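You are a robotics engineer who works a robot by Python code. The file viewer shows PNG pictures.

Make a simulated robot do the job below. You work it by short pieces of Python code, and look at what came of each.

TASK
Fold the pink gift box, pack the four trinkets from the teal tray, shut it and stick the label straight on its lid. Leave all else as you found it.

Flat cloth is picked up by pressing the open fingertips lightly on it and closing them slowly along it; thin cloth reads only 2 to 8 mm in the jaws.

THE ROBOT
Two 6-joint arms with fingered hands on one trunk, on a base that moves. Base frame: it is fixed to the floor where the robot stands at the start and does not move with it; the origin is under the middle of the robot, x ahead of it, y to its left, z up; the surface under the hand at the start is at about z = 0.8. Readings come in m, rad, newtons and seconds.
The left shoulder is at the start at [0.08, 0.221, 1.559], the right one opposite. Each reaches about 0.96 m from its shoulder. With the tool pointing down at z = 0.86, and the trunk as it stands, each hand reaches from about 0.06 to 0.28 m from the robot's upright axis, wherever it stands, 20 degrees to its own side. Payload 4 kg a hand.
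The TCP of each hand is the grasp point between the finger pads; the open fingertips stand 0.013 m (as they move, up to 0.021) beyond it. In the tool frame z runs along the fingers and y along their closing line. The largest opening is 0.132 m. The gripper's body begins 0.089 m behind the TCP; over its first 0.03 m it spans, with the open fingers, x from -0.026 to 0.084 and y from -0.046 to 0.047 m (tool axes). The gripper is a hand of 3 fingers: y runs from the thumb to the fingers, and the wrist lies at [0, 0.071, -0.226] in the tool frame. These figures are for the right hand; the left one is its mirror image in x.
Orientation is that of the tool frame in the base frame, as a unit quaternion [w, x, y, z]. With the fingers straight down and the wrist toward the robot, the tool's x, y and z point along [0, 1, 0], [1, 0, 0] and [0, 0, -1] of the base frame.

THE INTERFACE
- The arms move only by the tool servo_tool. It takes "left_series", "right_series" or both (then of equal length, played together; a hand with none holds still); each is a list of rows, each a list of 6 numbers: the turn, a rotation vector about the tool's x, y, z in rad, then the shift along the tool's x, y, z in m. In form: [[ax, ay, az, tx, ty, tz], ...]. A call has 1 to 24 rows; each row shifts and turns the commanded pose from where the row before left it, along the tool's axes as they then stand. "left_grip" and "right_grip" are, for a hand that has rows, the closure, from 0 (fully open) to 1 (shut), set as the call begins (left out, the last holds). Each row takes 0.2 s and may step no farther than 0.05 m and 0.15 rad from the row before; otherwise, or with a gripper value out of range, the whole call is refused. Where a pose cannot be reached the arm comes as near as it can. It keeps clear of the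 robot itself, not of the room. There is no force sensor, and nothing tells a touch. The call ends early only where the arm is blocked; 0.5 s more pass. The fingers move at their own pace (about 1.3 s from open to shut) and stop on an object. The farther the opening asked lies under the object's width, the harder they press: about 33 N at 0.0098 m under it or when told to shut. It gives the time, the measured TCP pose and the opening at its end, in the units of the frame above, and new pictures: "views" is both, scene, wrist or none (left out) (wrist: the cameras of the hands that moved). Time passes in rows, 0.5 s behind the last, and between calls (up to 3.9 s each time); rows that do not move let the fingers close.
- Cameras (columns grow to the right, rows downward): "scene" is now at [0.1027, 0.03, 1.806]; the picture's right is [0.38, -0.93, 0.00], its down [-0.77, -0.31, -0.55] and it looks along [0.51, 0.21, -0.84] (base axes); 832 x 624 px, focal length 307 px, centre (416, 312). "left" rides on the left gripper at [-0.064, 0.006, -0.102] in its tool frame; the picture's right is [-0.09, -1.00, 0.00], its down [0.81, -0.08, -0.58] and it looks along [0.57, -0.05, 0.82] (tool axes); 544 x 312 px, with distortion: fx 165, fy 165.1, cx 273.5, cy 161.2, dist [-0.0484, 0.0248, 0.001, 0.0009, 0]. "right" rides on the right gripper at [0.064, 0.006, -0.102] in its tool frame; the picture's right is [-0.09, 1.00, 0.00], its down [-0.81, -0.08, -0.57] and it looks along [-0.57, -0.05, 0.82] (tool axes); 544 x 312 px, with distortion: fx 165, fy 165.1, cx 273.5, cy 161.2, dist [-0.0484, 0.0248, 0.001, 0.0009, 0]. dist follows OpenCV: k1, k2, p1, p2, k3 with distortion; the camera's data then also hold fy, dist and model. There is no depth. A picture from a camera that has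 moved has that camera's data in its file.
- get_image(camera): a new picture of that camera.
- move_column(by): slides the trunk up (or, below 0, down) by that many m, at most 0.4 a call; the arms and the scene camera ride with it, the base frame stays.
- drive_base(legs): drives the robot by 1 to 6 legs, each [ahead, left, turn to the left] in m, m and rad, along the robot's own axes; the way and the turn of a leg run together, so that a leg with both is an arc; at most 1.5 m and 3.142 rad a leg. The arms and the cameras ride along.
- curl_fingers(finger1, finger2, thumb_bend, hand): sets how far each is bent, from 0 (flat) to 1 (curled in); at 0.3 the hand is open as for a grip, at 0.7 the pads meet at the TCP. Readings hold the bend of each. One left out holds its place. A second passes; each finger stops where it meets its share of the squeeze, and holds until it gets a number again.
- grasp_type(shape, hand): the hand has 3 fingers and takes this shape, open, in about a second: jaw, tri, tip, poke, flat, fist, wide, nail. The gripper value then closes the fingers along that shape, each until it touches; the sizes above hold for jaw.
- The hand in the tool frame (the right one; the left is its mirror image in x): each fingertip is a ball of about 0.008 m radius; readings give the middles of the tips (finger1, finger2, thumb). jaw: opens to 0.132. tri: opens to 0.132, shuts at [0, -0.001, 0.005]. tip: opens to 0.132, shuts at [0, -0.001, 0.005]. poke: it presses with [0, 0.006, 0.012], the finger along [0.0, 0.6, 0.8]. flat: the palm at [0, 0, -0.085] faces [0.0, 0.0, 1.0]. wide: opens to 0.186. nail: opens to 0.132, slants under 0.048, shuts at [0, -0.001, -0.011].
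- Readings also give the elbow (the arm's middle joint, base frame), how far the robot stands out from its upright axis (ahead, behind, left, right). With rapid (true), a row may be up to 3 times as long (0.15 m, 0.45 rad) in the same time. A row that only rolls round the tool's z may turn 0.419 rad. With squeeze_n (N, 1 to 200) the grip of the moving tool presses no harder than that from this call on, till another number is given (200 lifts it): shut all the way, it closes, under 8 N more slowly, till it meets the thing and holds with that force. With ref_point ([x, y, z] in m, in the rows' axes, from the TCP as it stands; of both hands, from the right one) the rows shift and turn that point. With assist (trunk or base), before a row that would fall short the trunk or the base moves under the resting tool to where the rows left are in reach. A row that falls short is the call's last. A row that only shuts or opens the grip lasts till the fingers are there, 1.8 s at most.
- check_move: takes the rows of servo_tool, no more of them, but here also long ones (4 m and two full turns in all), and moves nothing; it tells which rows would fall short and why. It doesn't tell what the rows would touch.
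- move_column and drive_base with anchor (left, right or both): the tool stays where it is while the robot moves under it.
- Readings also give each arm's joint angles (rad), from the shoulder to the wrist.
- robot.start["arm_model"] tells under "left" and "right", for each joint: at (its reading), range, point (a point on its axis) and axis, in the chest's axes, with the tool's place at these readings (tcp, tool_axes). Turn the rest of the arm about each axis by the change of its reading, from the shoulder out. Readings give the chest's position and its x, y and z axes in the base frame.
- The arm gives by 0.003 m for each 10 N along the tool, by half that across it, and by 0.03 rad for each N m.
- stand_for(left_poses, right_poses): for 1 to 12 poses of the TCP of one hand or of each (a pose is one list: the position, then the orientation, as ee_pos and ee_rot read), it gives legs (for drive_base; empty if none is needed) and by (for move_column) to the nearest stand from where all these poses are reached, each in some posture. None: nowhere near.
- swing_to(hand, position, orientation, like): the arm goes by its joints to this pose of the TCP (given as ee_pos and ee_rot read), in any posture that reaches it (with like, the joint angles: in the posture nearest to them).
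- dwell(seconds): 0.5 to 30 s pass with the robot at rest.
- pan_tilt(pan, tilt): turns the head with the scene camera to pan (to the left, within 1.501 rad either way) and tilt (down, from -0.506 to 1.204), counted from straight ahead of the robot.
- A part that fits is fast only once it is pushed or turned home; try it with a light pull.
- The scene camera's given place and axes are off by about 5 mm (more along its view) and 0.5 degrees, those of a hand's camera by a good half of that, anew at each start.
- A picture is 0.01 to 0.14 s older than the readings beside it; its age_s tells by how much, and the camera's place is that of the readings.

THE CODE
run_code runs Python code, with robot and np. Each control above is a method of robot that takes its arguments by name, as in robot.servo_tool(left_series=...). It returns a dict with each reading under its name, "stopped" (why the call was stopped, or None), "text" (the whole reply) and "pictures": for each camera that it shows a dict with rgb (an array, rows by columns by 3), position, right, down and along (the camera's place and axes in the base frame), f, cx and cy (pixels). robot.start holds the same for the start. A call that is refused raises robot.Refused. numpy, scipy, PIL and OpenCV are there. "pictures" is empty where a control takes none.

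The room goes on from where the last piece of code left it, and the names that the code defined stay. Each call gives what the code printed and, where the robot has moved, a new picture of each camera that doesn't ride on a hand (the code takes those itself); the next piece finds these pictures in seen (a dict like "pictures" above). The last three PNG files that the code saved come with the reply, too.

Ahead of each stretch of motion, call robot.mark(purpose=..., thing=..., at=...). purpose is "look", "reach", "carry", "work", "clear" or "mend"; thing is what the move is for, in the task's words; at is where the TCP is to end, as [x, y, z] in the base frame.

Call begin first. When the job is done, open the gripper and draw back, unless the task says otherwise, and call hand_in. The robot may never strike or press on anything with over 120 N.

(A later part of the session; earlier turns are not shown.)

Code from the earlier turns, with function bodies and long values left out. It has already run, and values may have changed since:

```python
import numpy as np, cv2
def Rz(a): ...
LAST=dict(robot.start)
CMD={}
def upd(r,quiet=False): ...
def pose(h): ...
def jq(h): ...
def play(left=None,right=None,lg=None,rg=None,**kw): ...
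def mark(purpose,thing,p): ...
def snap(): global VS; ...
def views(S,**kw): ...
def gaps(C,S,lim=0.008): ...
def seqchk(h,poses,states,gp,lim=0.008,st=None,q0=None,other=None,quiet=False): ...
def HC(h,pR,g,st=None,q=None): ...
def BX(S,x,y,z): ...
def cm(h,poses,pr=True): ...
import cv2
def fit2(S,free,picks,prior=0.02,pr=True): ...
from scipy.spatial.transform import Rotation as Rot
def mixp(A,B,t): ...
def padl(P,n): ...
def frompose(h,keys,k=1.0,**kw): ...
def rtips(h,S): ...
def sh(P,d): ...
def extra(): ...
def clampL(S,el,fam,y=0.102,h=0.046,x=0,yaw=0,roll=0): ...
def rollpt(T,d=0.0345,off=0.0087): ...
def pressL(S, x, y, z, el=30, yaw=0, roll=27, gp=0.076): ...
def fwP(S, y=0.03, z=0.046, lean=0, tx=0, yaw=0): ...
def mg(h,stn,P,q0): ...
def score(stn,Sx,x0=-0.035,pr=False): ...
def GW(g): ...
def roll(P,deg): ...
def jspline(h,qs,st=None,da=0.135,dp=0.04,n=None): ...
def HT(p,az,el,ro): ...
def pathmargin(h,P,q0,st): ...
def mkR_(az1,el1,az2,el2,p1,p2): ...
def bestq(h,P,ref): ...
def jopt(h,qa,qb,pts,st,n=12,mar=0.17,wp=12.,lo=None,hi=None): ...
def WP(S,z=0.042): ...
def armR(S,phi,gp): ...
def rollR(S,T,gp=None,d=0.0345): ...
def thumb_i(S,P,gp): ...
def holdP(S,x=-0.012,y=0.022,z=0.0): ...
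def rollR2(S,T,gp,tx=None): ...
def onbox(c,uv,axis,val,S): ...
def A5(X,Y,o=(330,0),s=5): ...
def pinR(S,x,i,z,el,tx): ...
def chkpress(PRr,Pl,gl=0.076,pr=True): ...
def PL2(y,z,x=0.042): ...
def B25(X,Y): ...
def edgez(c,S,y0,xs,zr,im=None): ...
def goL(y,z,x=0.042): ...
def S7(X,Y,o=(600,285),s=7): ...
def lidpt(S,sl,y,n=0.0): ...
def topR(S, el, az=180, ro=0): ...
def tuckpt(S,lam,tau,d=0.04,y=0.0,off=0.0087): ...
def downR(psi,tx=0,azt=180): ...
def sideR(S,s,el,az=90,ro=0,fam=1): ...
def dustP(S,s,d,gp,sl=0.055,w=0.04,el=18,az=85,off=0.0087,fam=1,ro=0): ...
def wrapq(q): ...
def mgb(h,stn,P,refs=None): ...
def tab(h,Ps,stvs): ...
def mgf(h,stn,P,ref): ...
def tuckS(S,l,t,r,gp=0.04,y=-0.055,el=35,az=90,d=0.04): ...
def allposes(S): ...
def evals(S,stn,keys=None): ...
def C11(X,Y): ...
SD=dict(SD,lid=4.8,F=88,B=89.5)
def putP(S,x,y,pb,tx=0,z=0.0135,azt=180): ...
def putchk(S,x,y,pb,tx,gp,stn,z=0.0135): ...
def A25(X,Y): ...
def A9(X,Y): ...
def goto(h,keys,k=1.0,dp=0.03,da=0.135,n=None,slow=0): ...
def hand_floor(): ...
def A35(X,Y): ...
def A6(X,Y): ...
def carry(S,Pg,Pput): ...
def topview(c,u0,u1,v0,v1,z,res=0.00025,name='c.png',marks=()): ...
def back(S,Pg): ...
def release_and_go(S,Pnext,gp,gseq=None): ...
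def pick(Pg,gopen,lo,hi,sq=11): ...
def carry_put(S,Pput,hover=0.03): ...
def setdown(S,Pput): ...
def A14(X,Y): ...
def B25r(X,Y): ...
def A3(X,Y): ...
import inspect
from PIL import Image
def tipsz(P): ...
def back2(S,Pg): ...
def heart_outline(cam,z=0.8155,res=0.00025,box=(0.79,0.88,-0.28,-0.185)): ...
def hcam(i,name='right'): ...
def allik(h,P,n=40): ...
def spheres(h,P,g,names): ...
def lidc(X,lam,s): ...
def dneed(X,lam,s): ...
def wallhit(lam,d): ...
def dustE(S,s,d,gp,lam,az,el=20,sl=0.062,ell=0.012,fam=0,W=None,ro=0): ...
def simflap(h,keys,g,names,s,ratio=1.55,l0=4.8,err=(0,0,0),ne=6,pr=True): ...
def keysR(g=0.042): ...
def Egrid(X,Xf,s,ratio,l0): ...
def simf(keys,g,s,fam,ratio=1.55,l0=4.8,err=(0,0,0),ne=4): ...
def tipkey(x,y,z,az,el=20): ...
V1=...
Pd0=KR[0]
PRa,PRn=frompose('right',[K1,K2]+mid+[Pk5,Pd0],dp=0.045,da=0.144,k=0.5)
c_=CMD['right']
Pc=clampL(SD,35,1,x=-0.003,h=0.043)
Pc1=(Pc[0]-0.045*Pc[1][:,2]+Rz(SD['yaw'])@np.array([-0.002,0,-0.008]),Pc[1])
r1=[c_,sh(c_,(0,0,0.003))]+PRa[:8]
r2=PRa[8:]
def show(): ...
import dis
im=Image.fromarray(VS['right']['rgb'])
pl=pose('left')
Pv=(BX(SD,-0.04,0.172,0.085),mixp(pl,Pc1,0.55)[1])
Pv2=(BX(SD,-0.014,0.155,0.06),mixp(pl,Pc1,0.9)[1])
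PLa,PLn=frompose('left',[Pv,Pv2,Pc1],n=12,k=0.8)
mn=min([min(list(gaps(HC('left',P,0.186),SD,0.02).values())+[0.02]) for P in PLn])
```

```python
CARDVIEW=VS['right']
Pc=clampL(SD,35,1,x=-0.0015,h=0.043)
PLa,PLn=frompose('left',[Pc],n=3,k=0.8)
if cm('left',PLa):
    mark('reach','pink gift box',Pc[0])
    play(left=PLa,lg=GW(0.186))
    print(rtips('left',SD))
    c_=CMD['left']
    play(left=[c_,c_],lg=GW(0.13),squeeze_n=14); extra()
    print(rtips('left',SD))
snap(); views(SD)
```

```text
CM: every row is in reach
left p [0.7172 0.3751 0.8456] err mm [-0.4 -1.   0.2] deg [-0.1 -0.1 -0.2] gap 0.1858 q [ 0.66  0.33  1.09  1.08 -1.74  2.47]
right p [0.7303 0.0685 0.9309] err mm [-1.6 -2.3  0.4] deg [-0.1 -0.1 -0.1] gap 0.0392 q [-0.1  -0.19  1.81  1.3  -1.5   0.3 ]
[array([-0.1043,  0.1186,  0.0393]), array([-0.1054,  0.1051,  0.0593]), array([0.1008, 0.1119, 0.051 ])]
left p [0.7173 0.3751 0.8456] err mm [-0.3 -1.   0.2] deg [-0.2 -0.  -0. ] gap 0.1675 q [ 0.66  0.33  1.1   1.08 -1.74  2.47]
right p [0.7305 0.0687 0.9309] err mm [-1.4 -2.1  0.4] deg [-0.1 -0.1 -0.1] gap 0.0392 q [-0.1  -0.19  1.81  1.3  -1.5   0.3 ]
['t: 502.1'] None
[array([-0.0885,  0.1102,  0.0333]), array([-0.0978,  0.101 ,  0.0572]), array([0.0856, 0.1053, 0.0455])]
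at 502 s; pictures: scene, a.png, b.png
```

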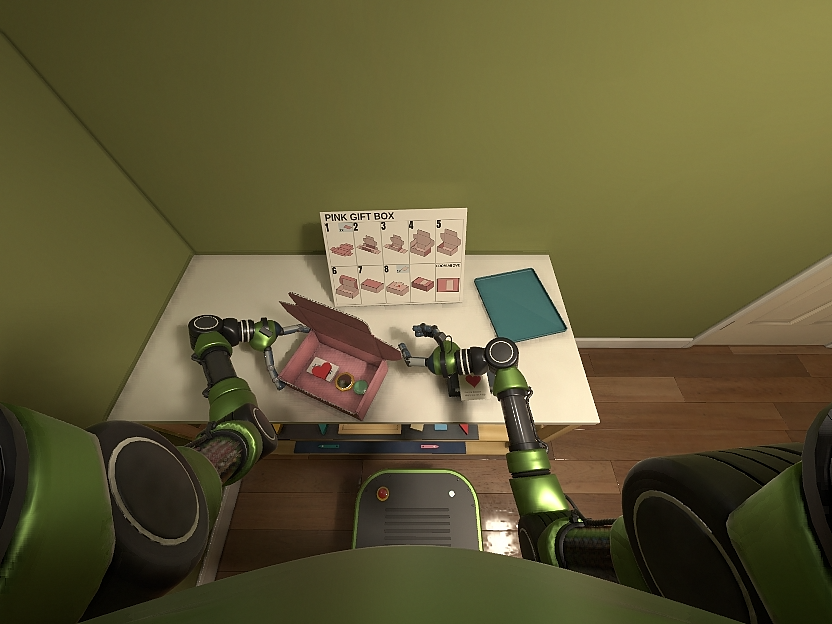

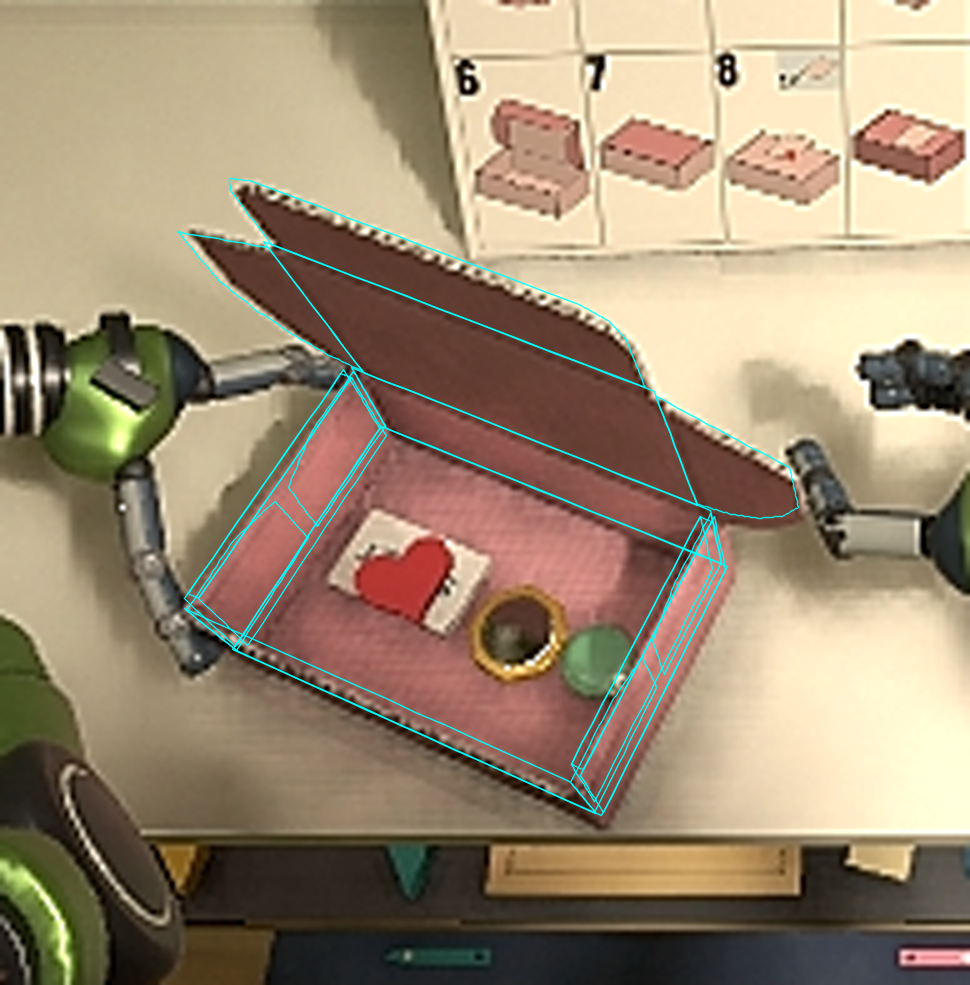

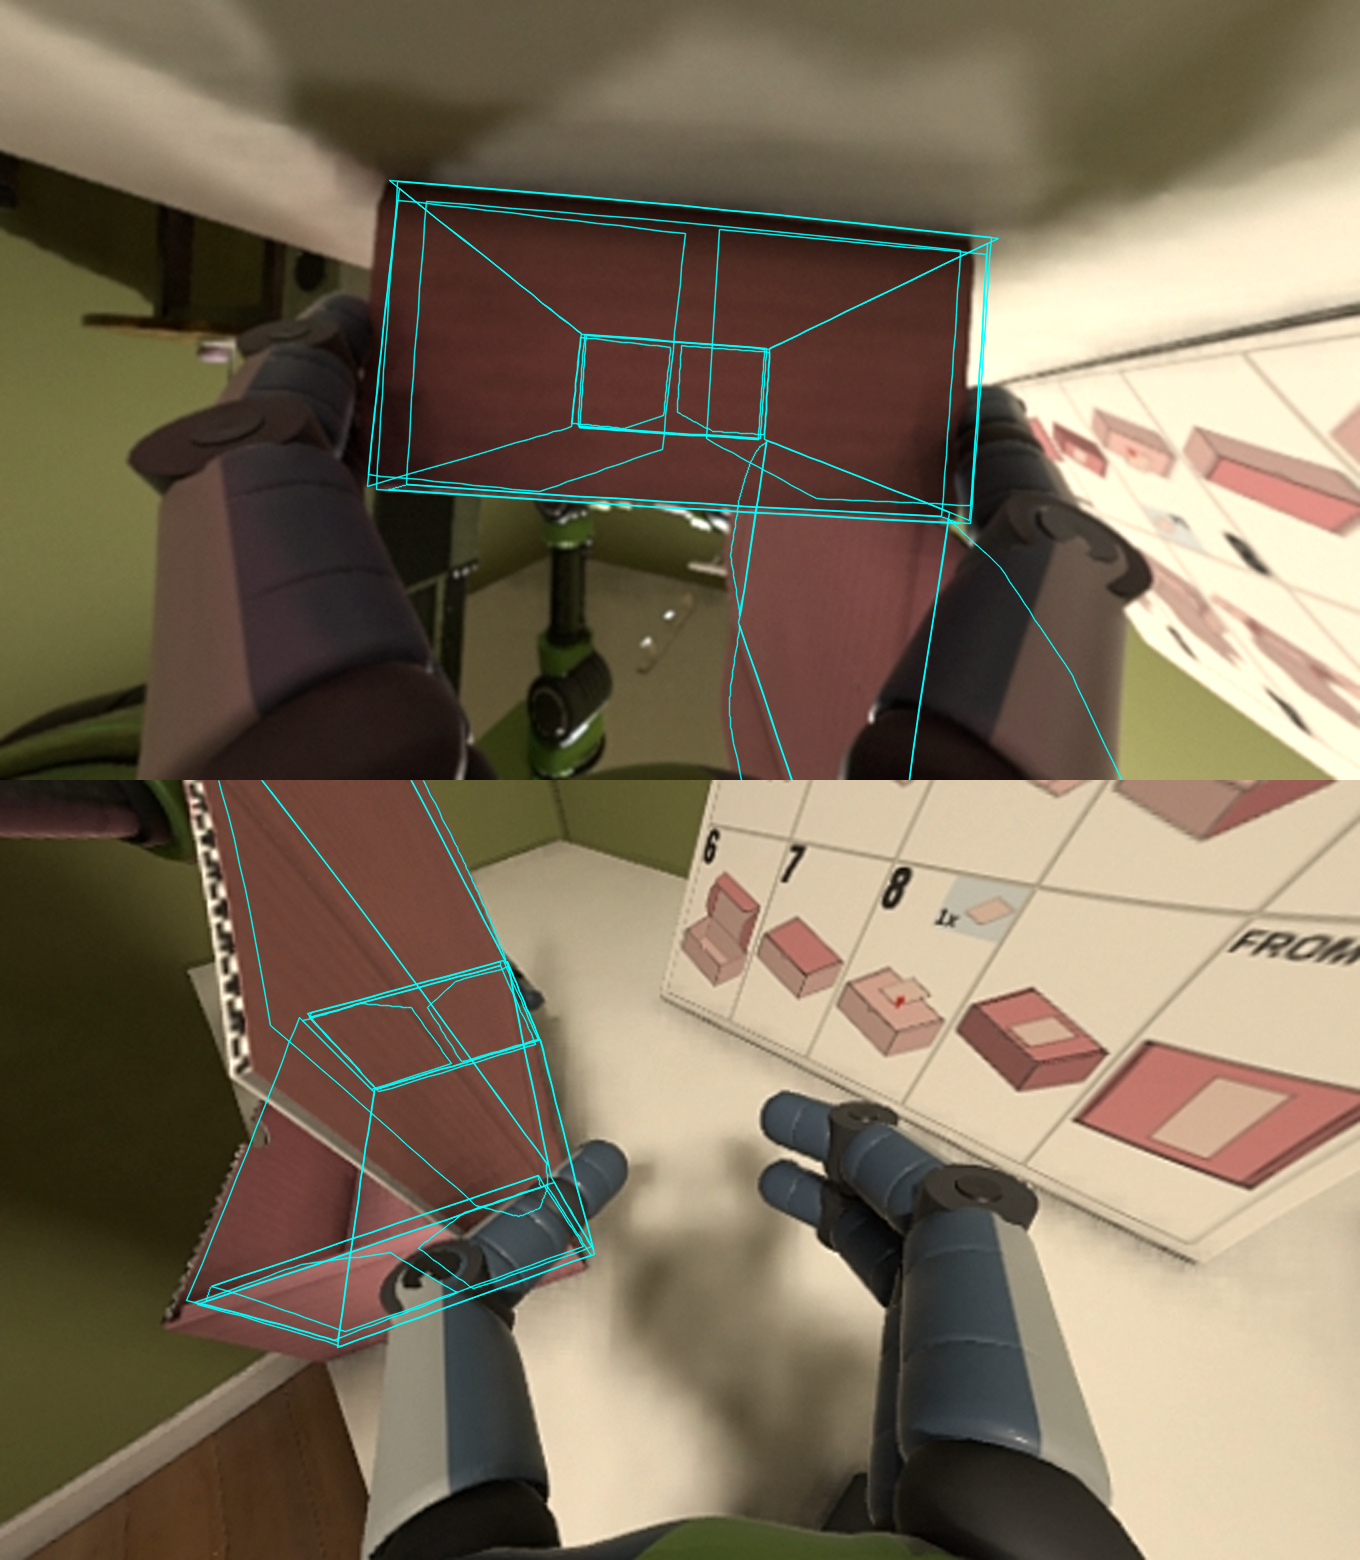

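```python
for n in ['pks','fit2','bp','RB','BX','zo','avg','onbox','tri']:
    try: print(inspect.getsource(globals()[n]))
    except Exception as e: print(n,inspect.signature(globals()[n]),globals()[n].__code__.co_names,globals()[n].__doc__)
def upim(k,box,s,name):
    im=Image.fromarray(VS[k]['rgb']).crop(box);im=im.resize((im.width*s,im.height*s),Image.BICUBIC)
    a=(255*(np.array(im)/255.)**0.7).astype(np.uint8).copy()
    for x in range((box[0]+9)//10*10,box[2],10): cv2.line(a,(int((x-box[0]+0.5)*s),0),(int((x-box[0]+0.5)*s),8),(255,255,0),1);cv2.putText(a,str(x),(int((x-box[0]+0.5)*s)-12,20),0,0.35,(255,255,0),1)
    for y in range((box[1]+9)//10*10,box[3],10): cv2.line(a,(0,int((y-box[1]+0.5)*s)),(8,int((y-box[1]+0.5)*s)),(255,255,0),1);cv2.putText(a,str(y),(10,int((y-box[1]+0.5)*s)+4),0,0.35,(255,255,0),1)
    Image.fromarray(a).save(name)
upim('left',(130,50,410,230),5,'/tmp/l.png'); upim('right',(50,0,260,250),5,'/tmp/r.png'); upim('scene',(270,285,410,425),8,'/tmp/s.png')
```

```text
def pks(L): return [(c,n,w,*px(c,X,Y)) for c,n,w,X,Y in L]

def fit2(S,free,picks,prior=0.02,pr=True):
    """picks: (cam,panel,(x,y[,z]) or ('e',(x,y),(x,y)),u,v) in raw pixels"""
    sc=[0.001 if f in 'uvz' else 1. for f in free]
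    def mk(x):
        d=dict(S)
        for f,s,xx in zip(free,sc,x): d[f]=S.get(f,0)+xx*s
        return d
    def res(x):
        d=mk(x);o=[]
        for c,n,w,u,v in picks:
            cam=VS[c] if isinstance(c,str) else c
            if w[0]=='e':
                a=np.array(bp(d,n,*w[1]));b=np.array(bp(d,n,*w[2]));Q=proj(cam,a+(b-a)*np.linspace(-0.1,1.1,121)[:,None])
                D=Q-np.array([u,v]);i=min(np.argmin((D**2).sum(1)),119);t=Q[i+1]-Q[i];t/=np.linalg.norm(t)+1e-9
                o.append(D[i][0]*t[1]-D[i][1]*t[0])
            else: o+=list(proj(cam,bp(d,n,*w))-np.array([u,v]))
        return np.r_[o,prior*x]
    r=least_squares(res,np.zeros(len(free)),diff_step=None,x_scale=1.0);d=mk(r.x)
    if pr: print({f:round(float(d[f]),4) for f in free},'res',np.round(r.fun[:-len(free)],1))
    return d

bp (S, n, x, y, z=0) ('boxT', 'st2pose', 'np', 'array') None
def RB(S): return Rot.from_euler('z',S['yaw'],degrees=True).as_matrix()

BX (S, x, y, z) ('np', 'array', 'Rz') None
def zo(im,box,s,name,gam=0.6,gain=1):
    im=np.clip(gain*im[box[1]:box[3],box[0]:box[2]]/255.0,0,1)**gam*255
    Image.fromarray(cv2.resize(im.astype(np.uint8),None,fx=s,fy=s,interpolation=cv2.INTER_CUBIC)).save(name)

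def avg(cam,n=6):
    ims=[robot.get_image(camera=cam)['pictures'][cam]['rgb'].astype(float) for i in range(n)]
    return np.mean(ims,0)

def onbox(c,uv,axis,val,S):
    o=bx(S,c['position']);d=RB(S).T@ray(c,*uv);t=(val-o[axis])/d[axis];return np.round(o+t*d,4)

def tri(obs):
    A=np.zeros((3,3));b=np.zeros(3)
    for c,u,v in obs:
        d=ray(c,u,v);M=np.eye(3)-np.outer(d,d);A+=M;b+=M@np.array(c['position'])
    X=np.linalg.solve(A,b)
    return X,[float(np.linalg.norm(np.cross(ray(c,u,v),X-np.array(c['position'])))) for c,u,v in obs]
at 502 s; pictures: l.png, r.png, s.png
```

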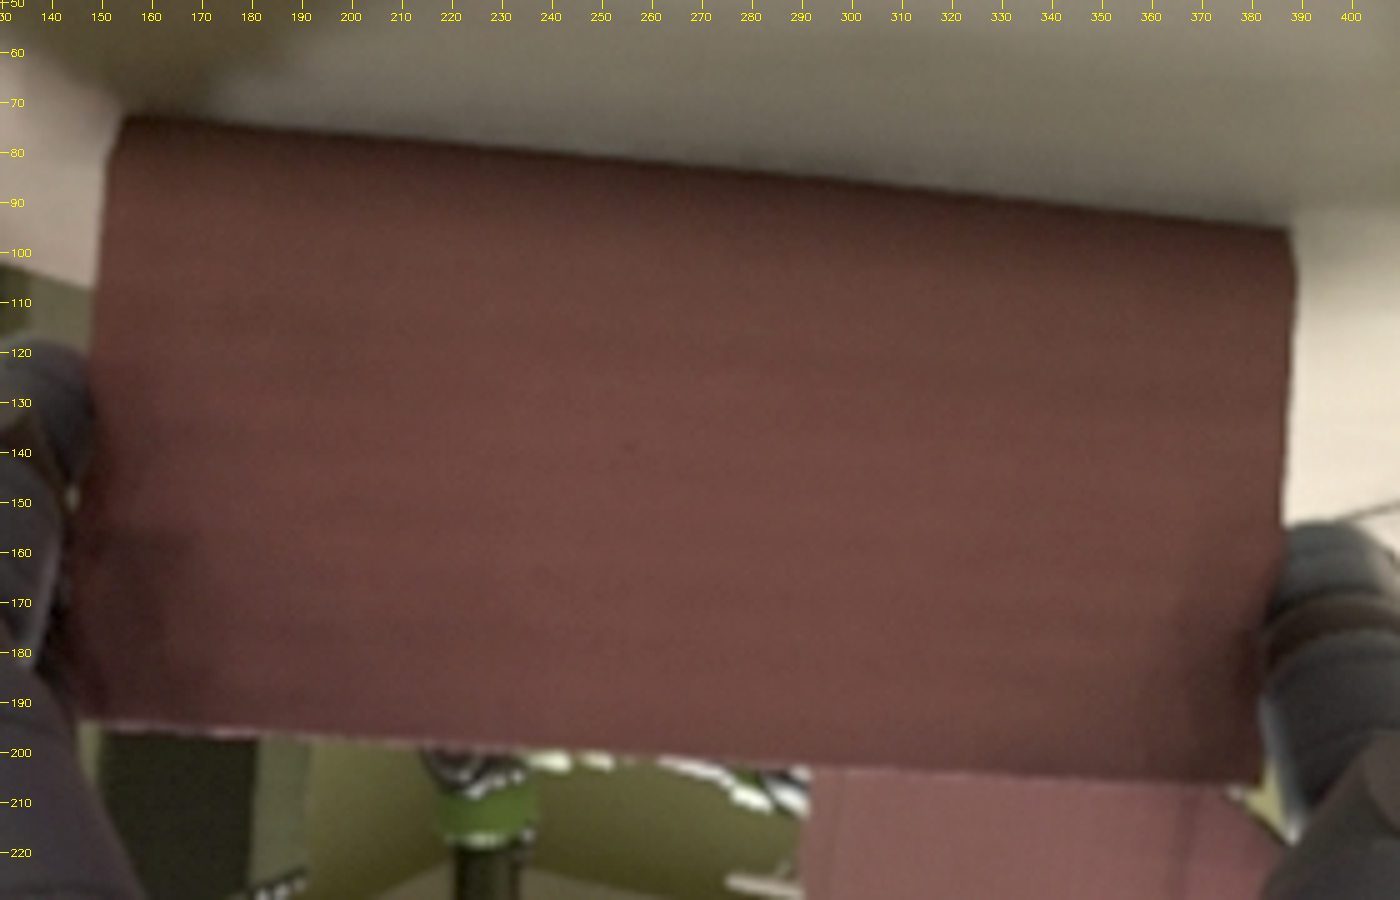

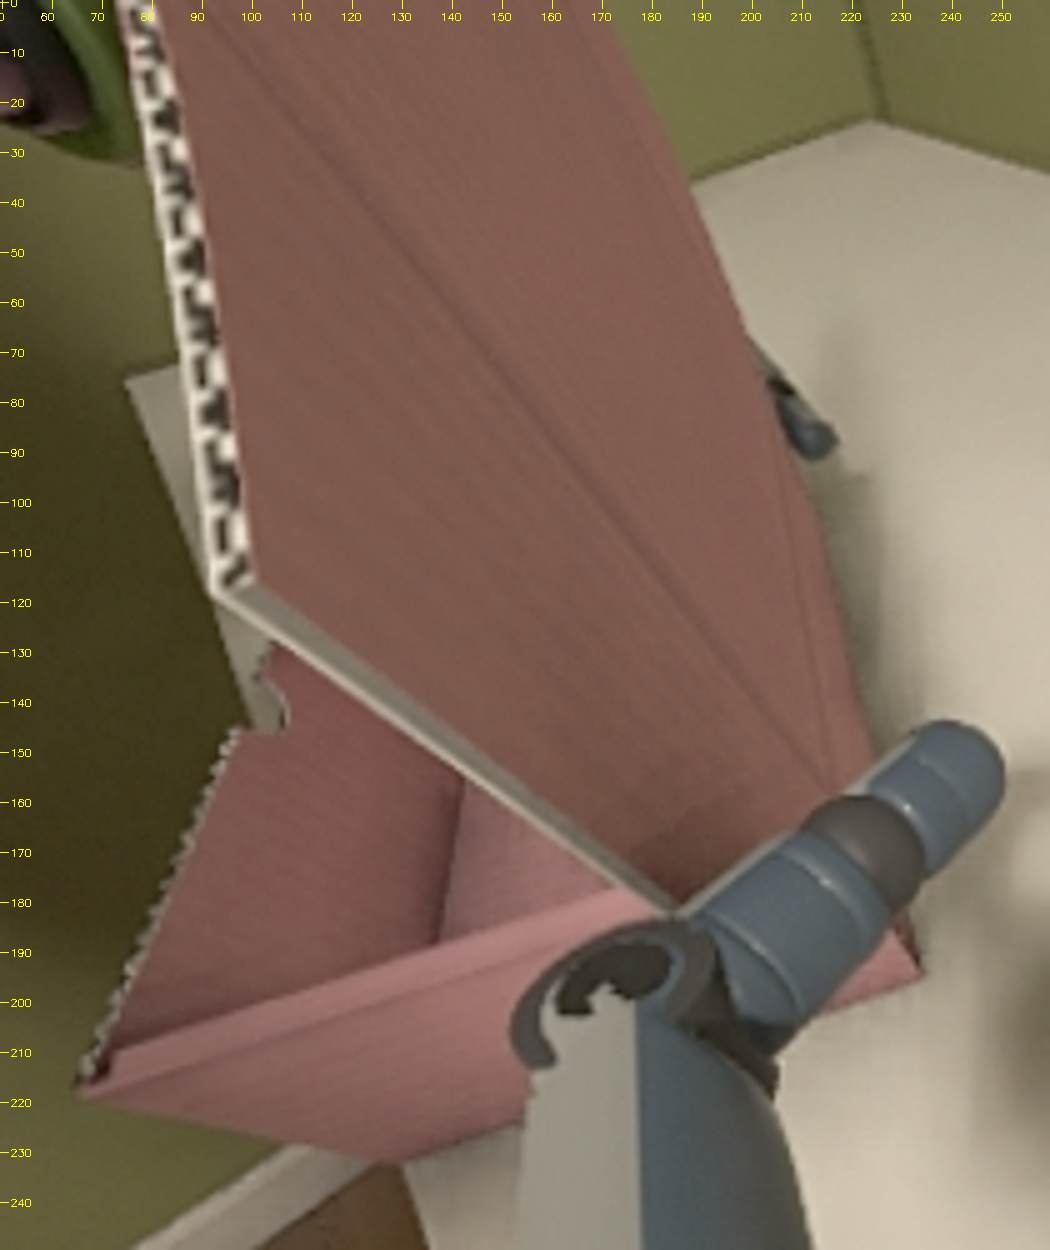

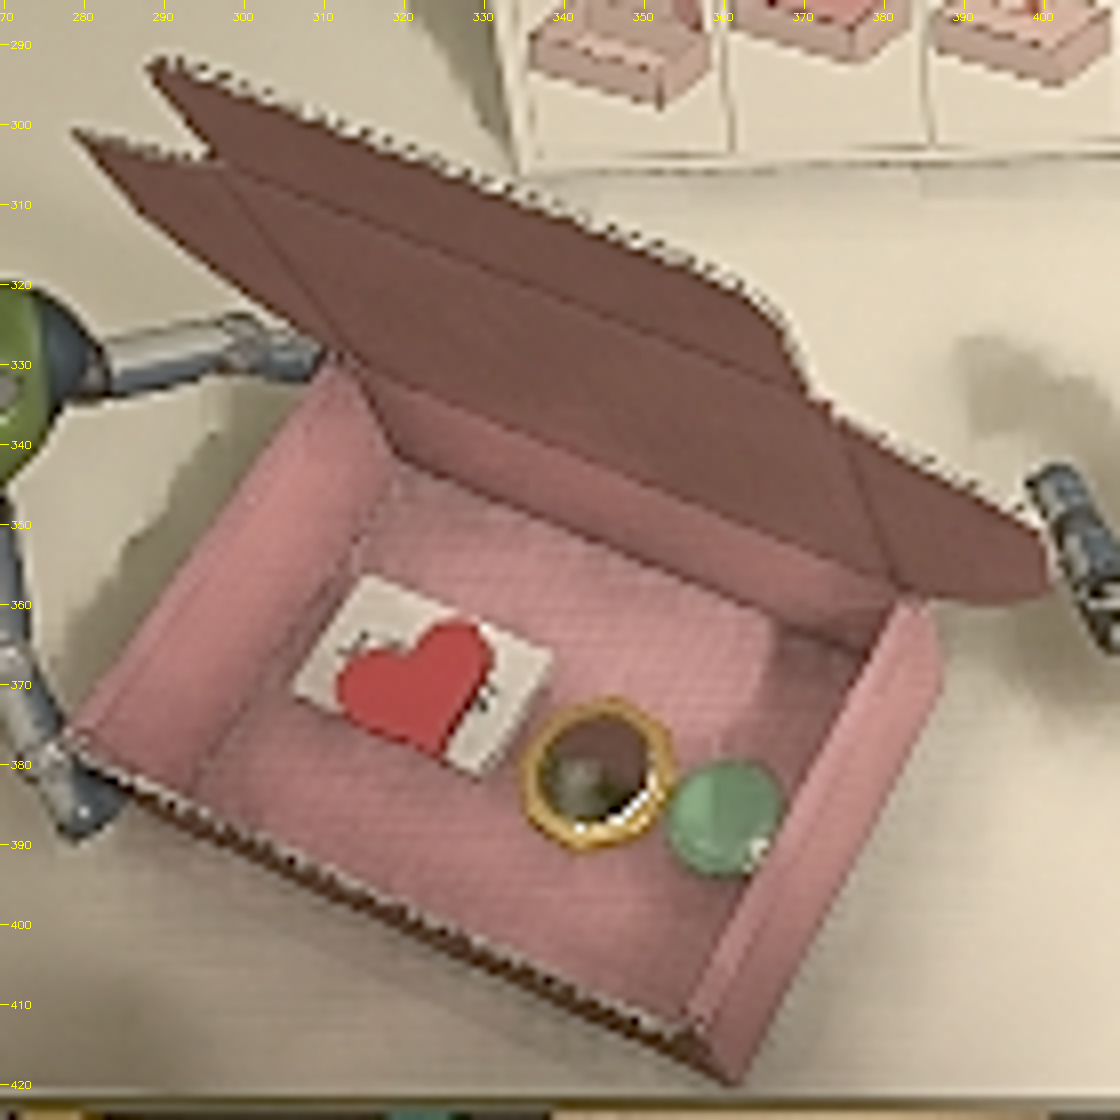

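```python
picks=[('right','dR',(0.2182,-0.1736),96,117),('right','base',(0.079,-0.12,-0.001),233.5,194),('right','base',(-0.079,-0.12,-0.001),129,231),('right','base',(-0.079,-0.12,0.0765),66,219),
('left','base',(-0.079,0.12,0.0),153,73),('left','base',(0.079,0.12,0.0),389,96),('left','base',(0.079,0.12,0.0765),382,206),
('right','dR',('e',(0.2182,-0.1736),(0.2717,-0.1736)),78.5,10)]
SE=fit2(SD,['u','v','yaw','lid'],picks)
S_=fit2(SD,['u','v','yaw','lid','z','pitch','roll'],picks)
views(SE)
print(rtips('left',SE),rtips('right',SE))
```

```text
{'u': 0.6716, 'v': 0.2914, 'yaw': -26.2564, 'lid': -7.2775} res [ 84.2  53.8  -6.1  -1.5  -6.9  -5.5 -10.3 -10.3 -25.2 -14.1   8.9  -3.6   7.2   6.8  14.6]
{'u': 0.6749, 'v': 0.2722, 'yaw': -21.427, 'lid': -9.0359, 'z': 0.8107, 'pitch': -8.783, 'roll': -8.4631} res [ 35.6 -14.3  -1.2 -12.1  -3.4   2.9 -23.1  -6.   13.3 -23.3  -0.6   6.3  -7.2   7.   20.5]
[array([-0.0825,  0.0999,  0.0333]), array([-0.0914,  0.0903,  0.0572]), array([0.0916, 0.1041, 0.0455])] [array([ 0.1797, -0.1719,  0.1372]), array([ 0.1786, -0.1808,  0.1156]), array([ 0.1241, -0.1621,  0.126 ])]
at 502 s; pictures: a.png, b.png
```

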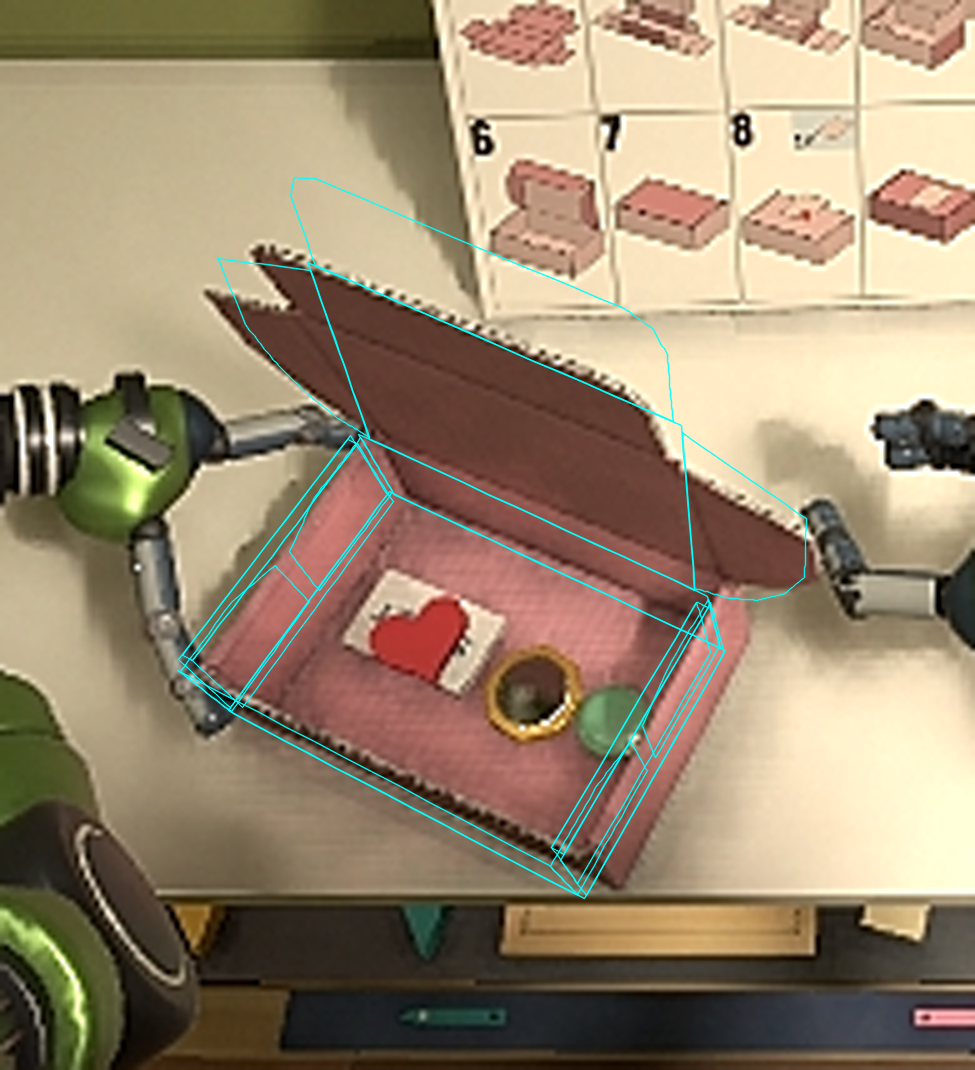

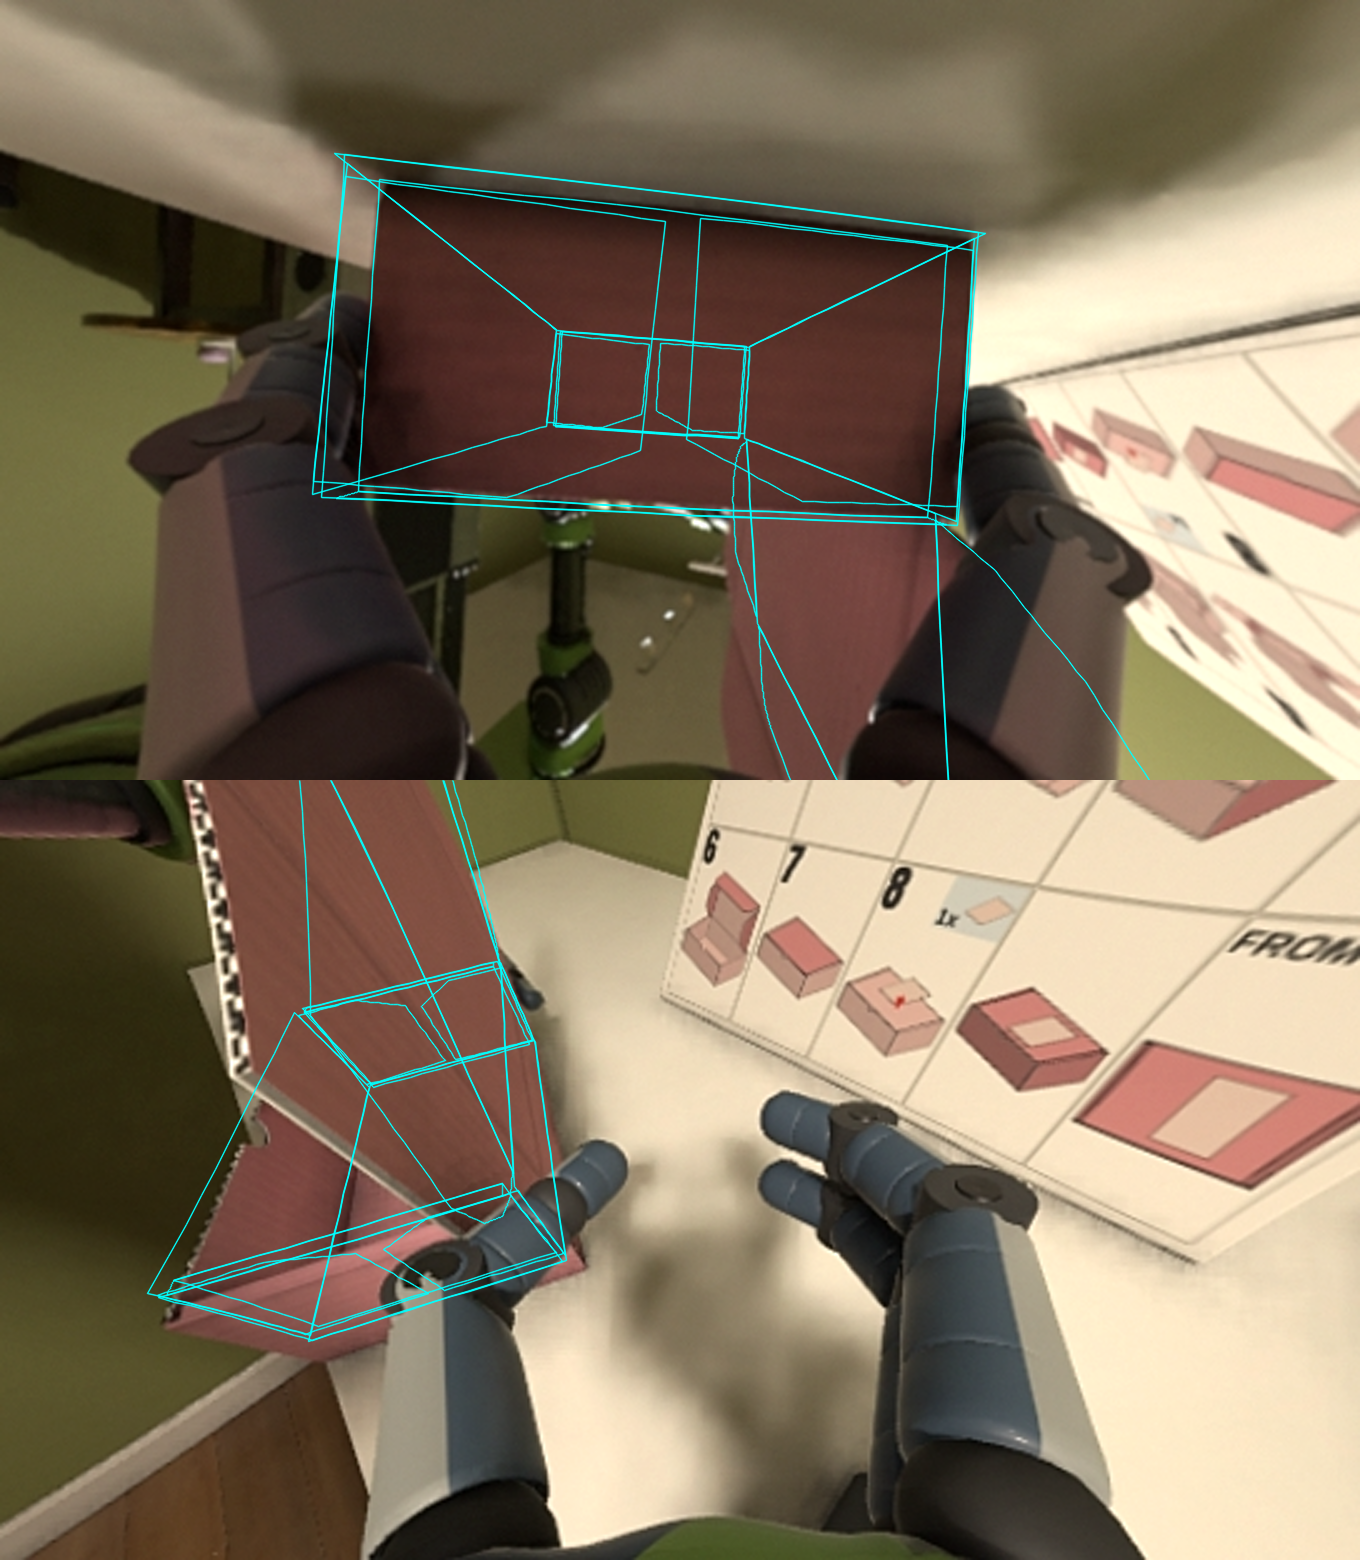

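```python
picks=[('right','dR',(0.2717,-0.1736),96,117),('right','base',(0.079,-0.12,-0.001),233.5,194),('right','base',(-0.079,-0.12,-0.001),129,231),('right','base',(-0.079,-0.12,0.0765),66,219),
('left','base',(-0.079,0.12,0.0),153,73),('left','base',(0.079,0.12,0.0),389,96),('left','base',(0.079,0.12,0.0765),382,206),
('right','dR',('e',(0.2967,-0.1073),(0.2717,-0.1736)),78.5,10)]
SE=fit2(SD,['u','v','yaw','lid'],picks[:-1])
S_=fit2(SD,['u','v','yaw','lid','z','pitch','roll'],picks[:-1])
views(SE)
print(rtips('left',SE),rtips('right',SE))
```

```text
{'u': 0.6732, 'v': 0.276, 'yaw': -24.0287, 'lid': 2.9505} res [-1.6 -5.5  3.1  1.7 -0.1  2.9 -3.2  0.4  1.2  2.4  1.   2.8  0.1  2.2]
{'u': 0.6729, 'v': 0.2774, 'yaw': -24.0188, 'lid': 3.6542, 'z': 0.8014, 'pitch': 0.1236, 'roll': 0.1433} res [ 0.   0.   2.9  1.7  0.5  2.5 -1.3  0.1 -1.2 -0.4  1.4 -0.1  0.5  0.5]
[array([-0.0862,  0.1164,  0.0333]), array([-0.0954,  0.1072,  0.0572]), array([0.0879, 0.1138, 0.0455])] [array([ 0.1653, -0.1654,  0.1372]), array([ 0.1638, -0.1742,  0.1156]), array([ 0.1101, -0.1535,  0.126 ])]
at 502 s; pictures: a.png, b.png
```

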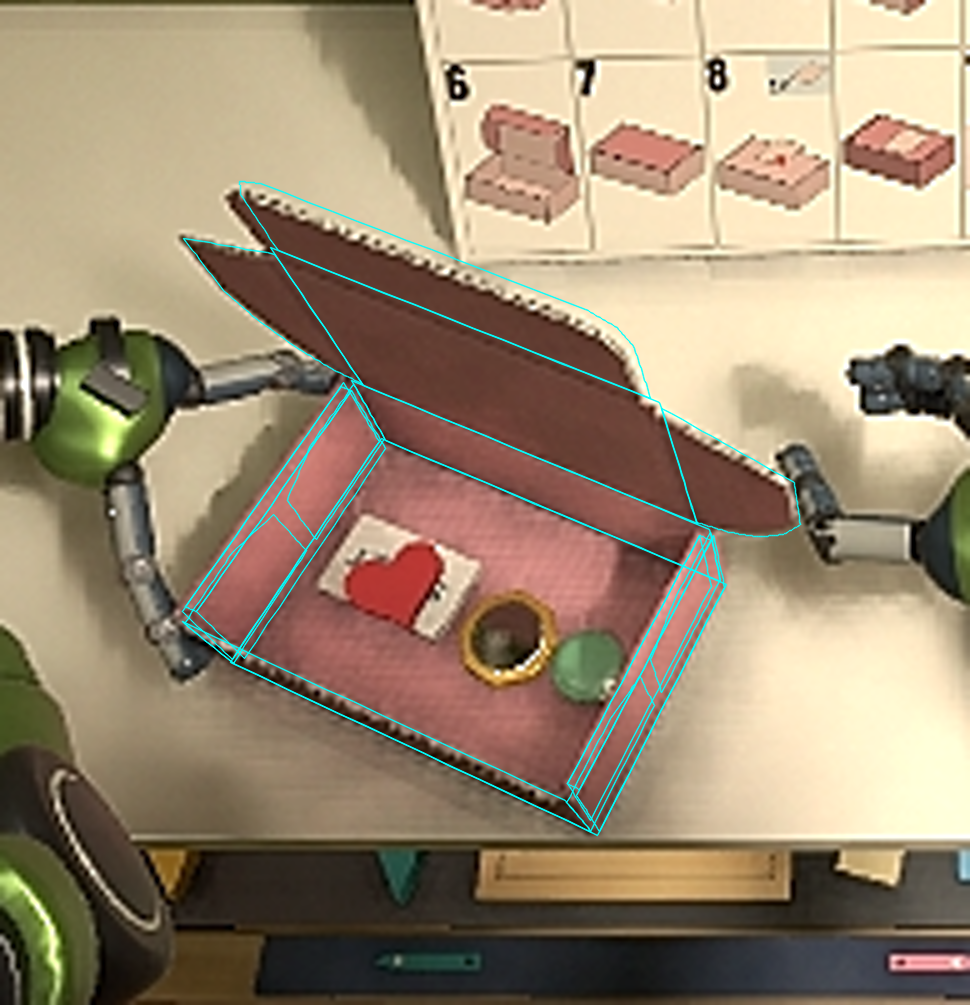

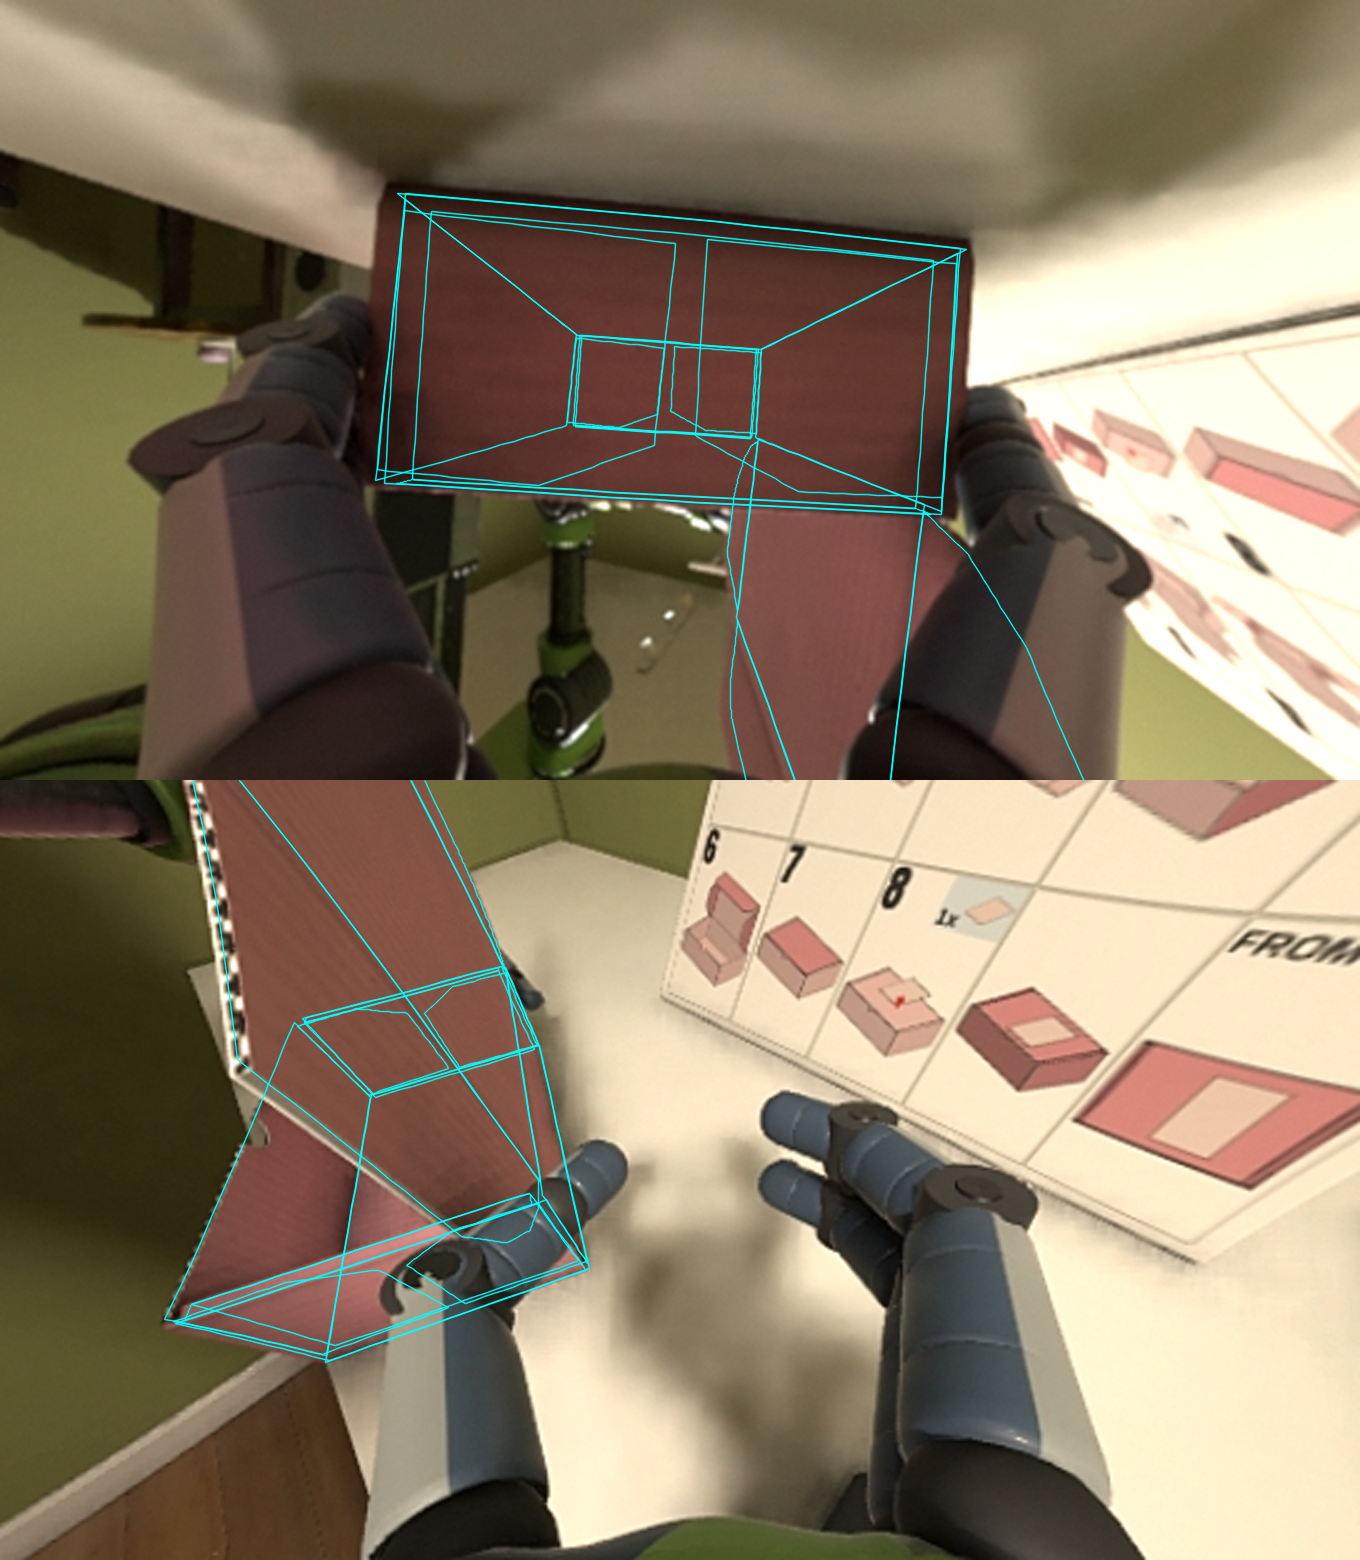

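```python
SD=dict(SD,u=0.673,v=0.277,yaw=-24.0,z=0.8022,lid=3.7)
g=0.04
KR=[tipkey(*v) for v in V1]
PRa,PRn=frompose('right',KR[1:6],dp=0.014,da=0.075,k=0.9)
print(len(PRa))
cl=sh(CMD['left'],(0,0,-0.0025))
if cm('right',PRa):
    mark('work','pink gift box',PRn[-1][0])
    play(left=[cl]*len(PRa),right=PRa); extra()
    print(rtips('left',SD),rtips('right',SD))
snap(); views(dict(SD,dR=68,lid=10))
```

```text
10
   CM: every row is in reach
left p [0.7171 0.3749 0.8428] err mm [-0.5 -1.1 -0.1] deg [-0.2 -0.1 -0.1] gap 0.1301 q [ 0.66  0.33  1.08  1.08 -1.74  2.46]
right p [0.6522 0.1077 0.9251] err mm [-0.3 -3.7  0.1] deg [-0.1  0.  -0.4] gap 0.041 q [-0.73 -0.49  2.01  1.03 -0.44  0.71]
['t: 505.5'] None
[array([-0.0723,  0.1101,  0.0281]), array([-0.0728,  0.0962,  0.0476]), array([0.0748, 0.1051, 0.0383])] [array([ 0.0755, -0.1754,  0.1322]), array([ 0.0702, -0.1826,  0.1106]), array([ 0.03  , -0.1397,  0.1216])]
at 506 s; pictures: scene, a.png, b.png
```

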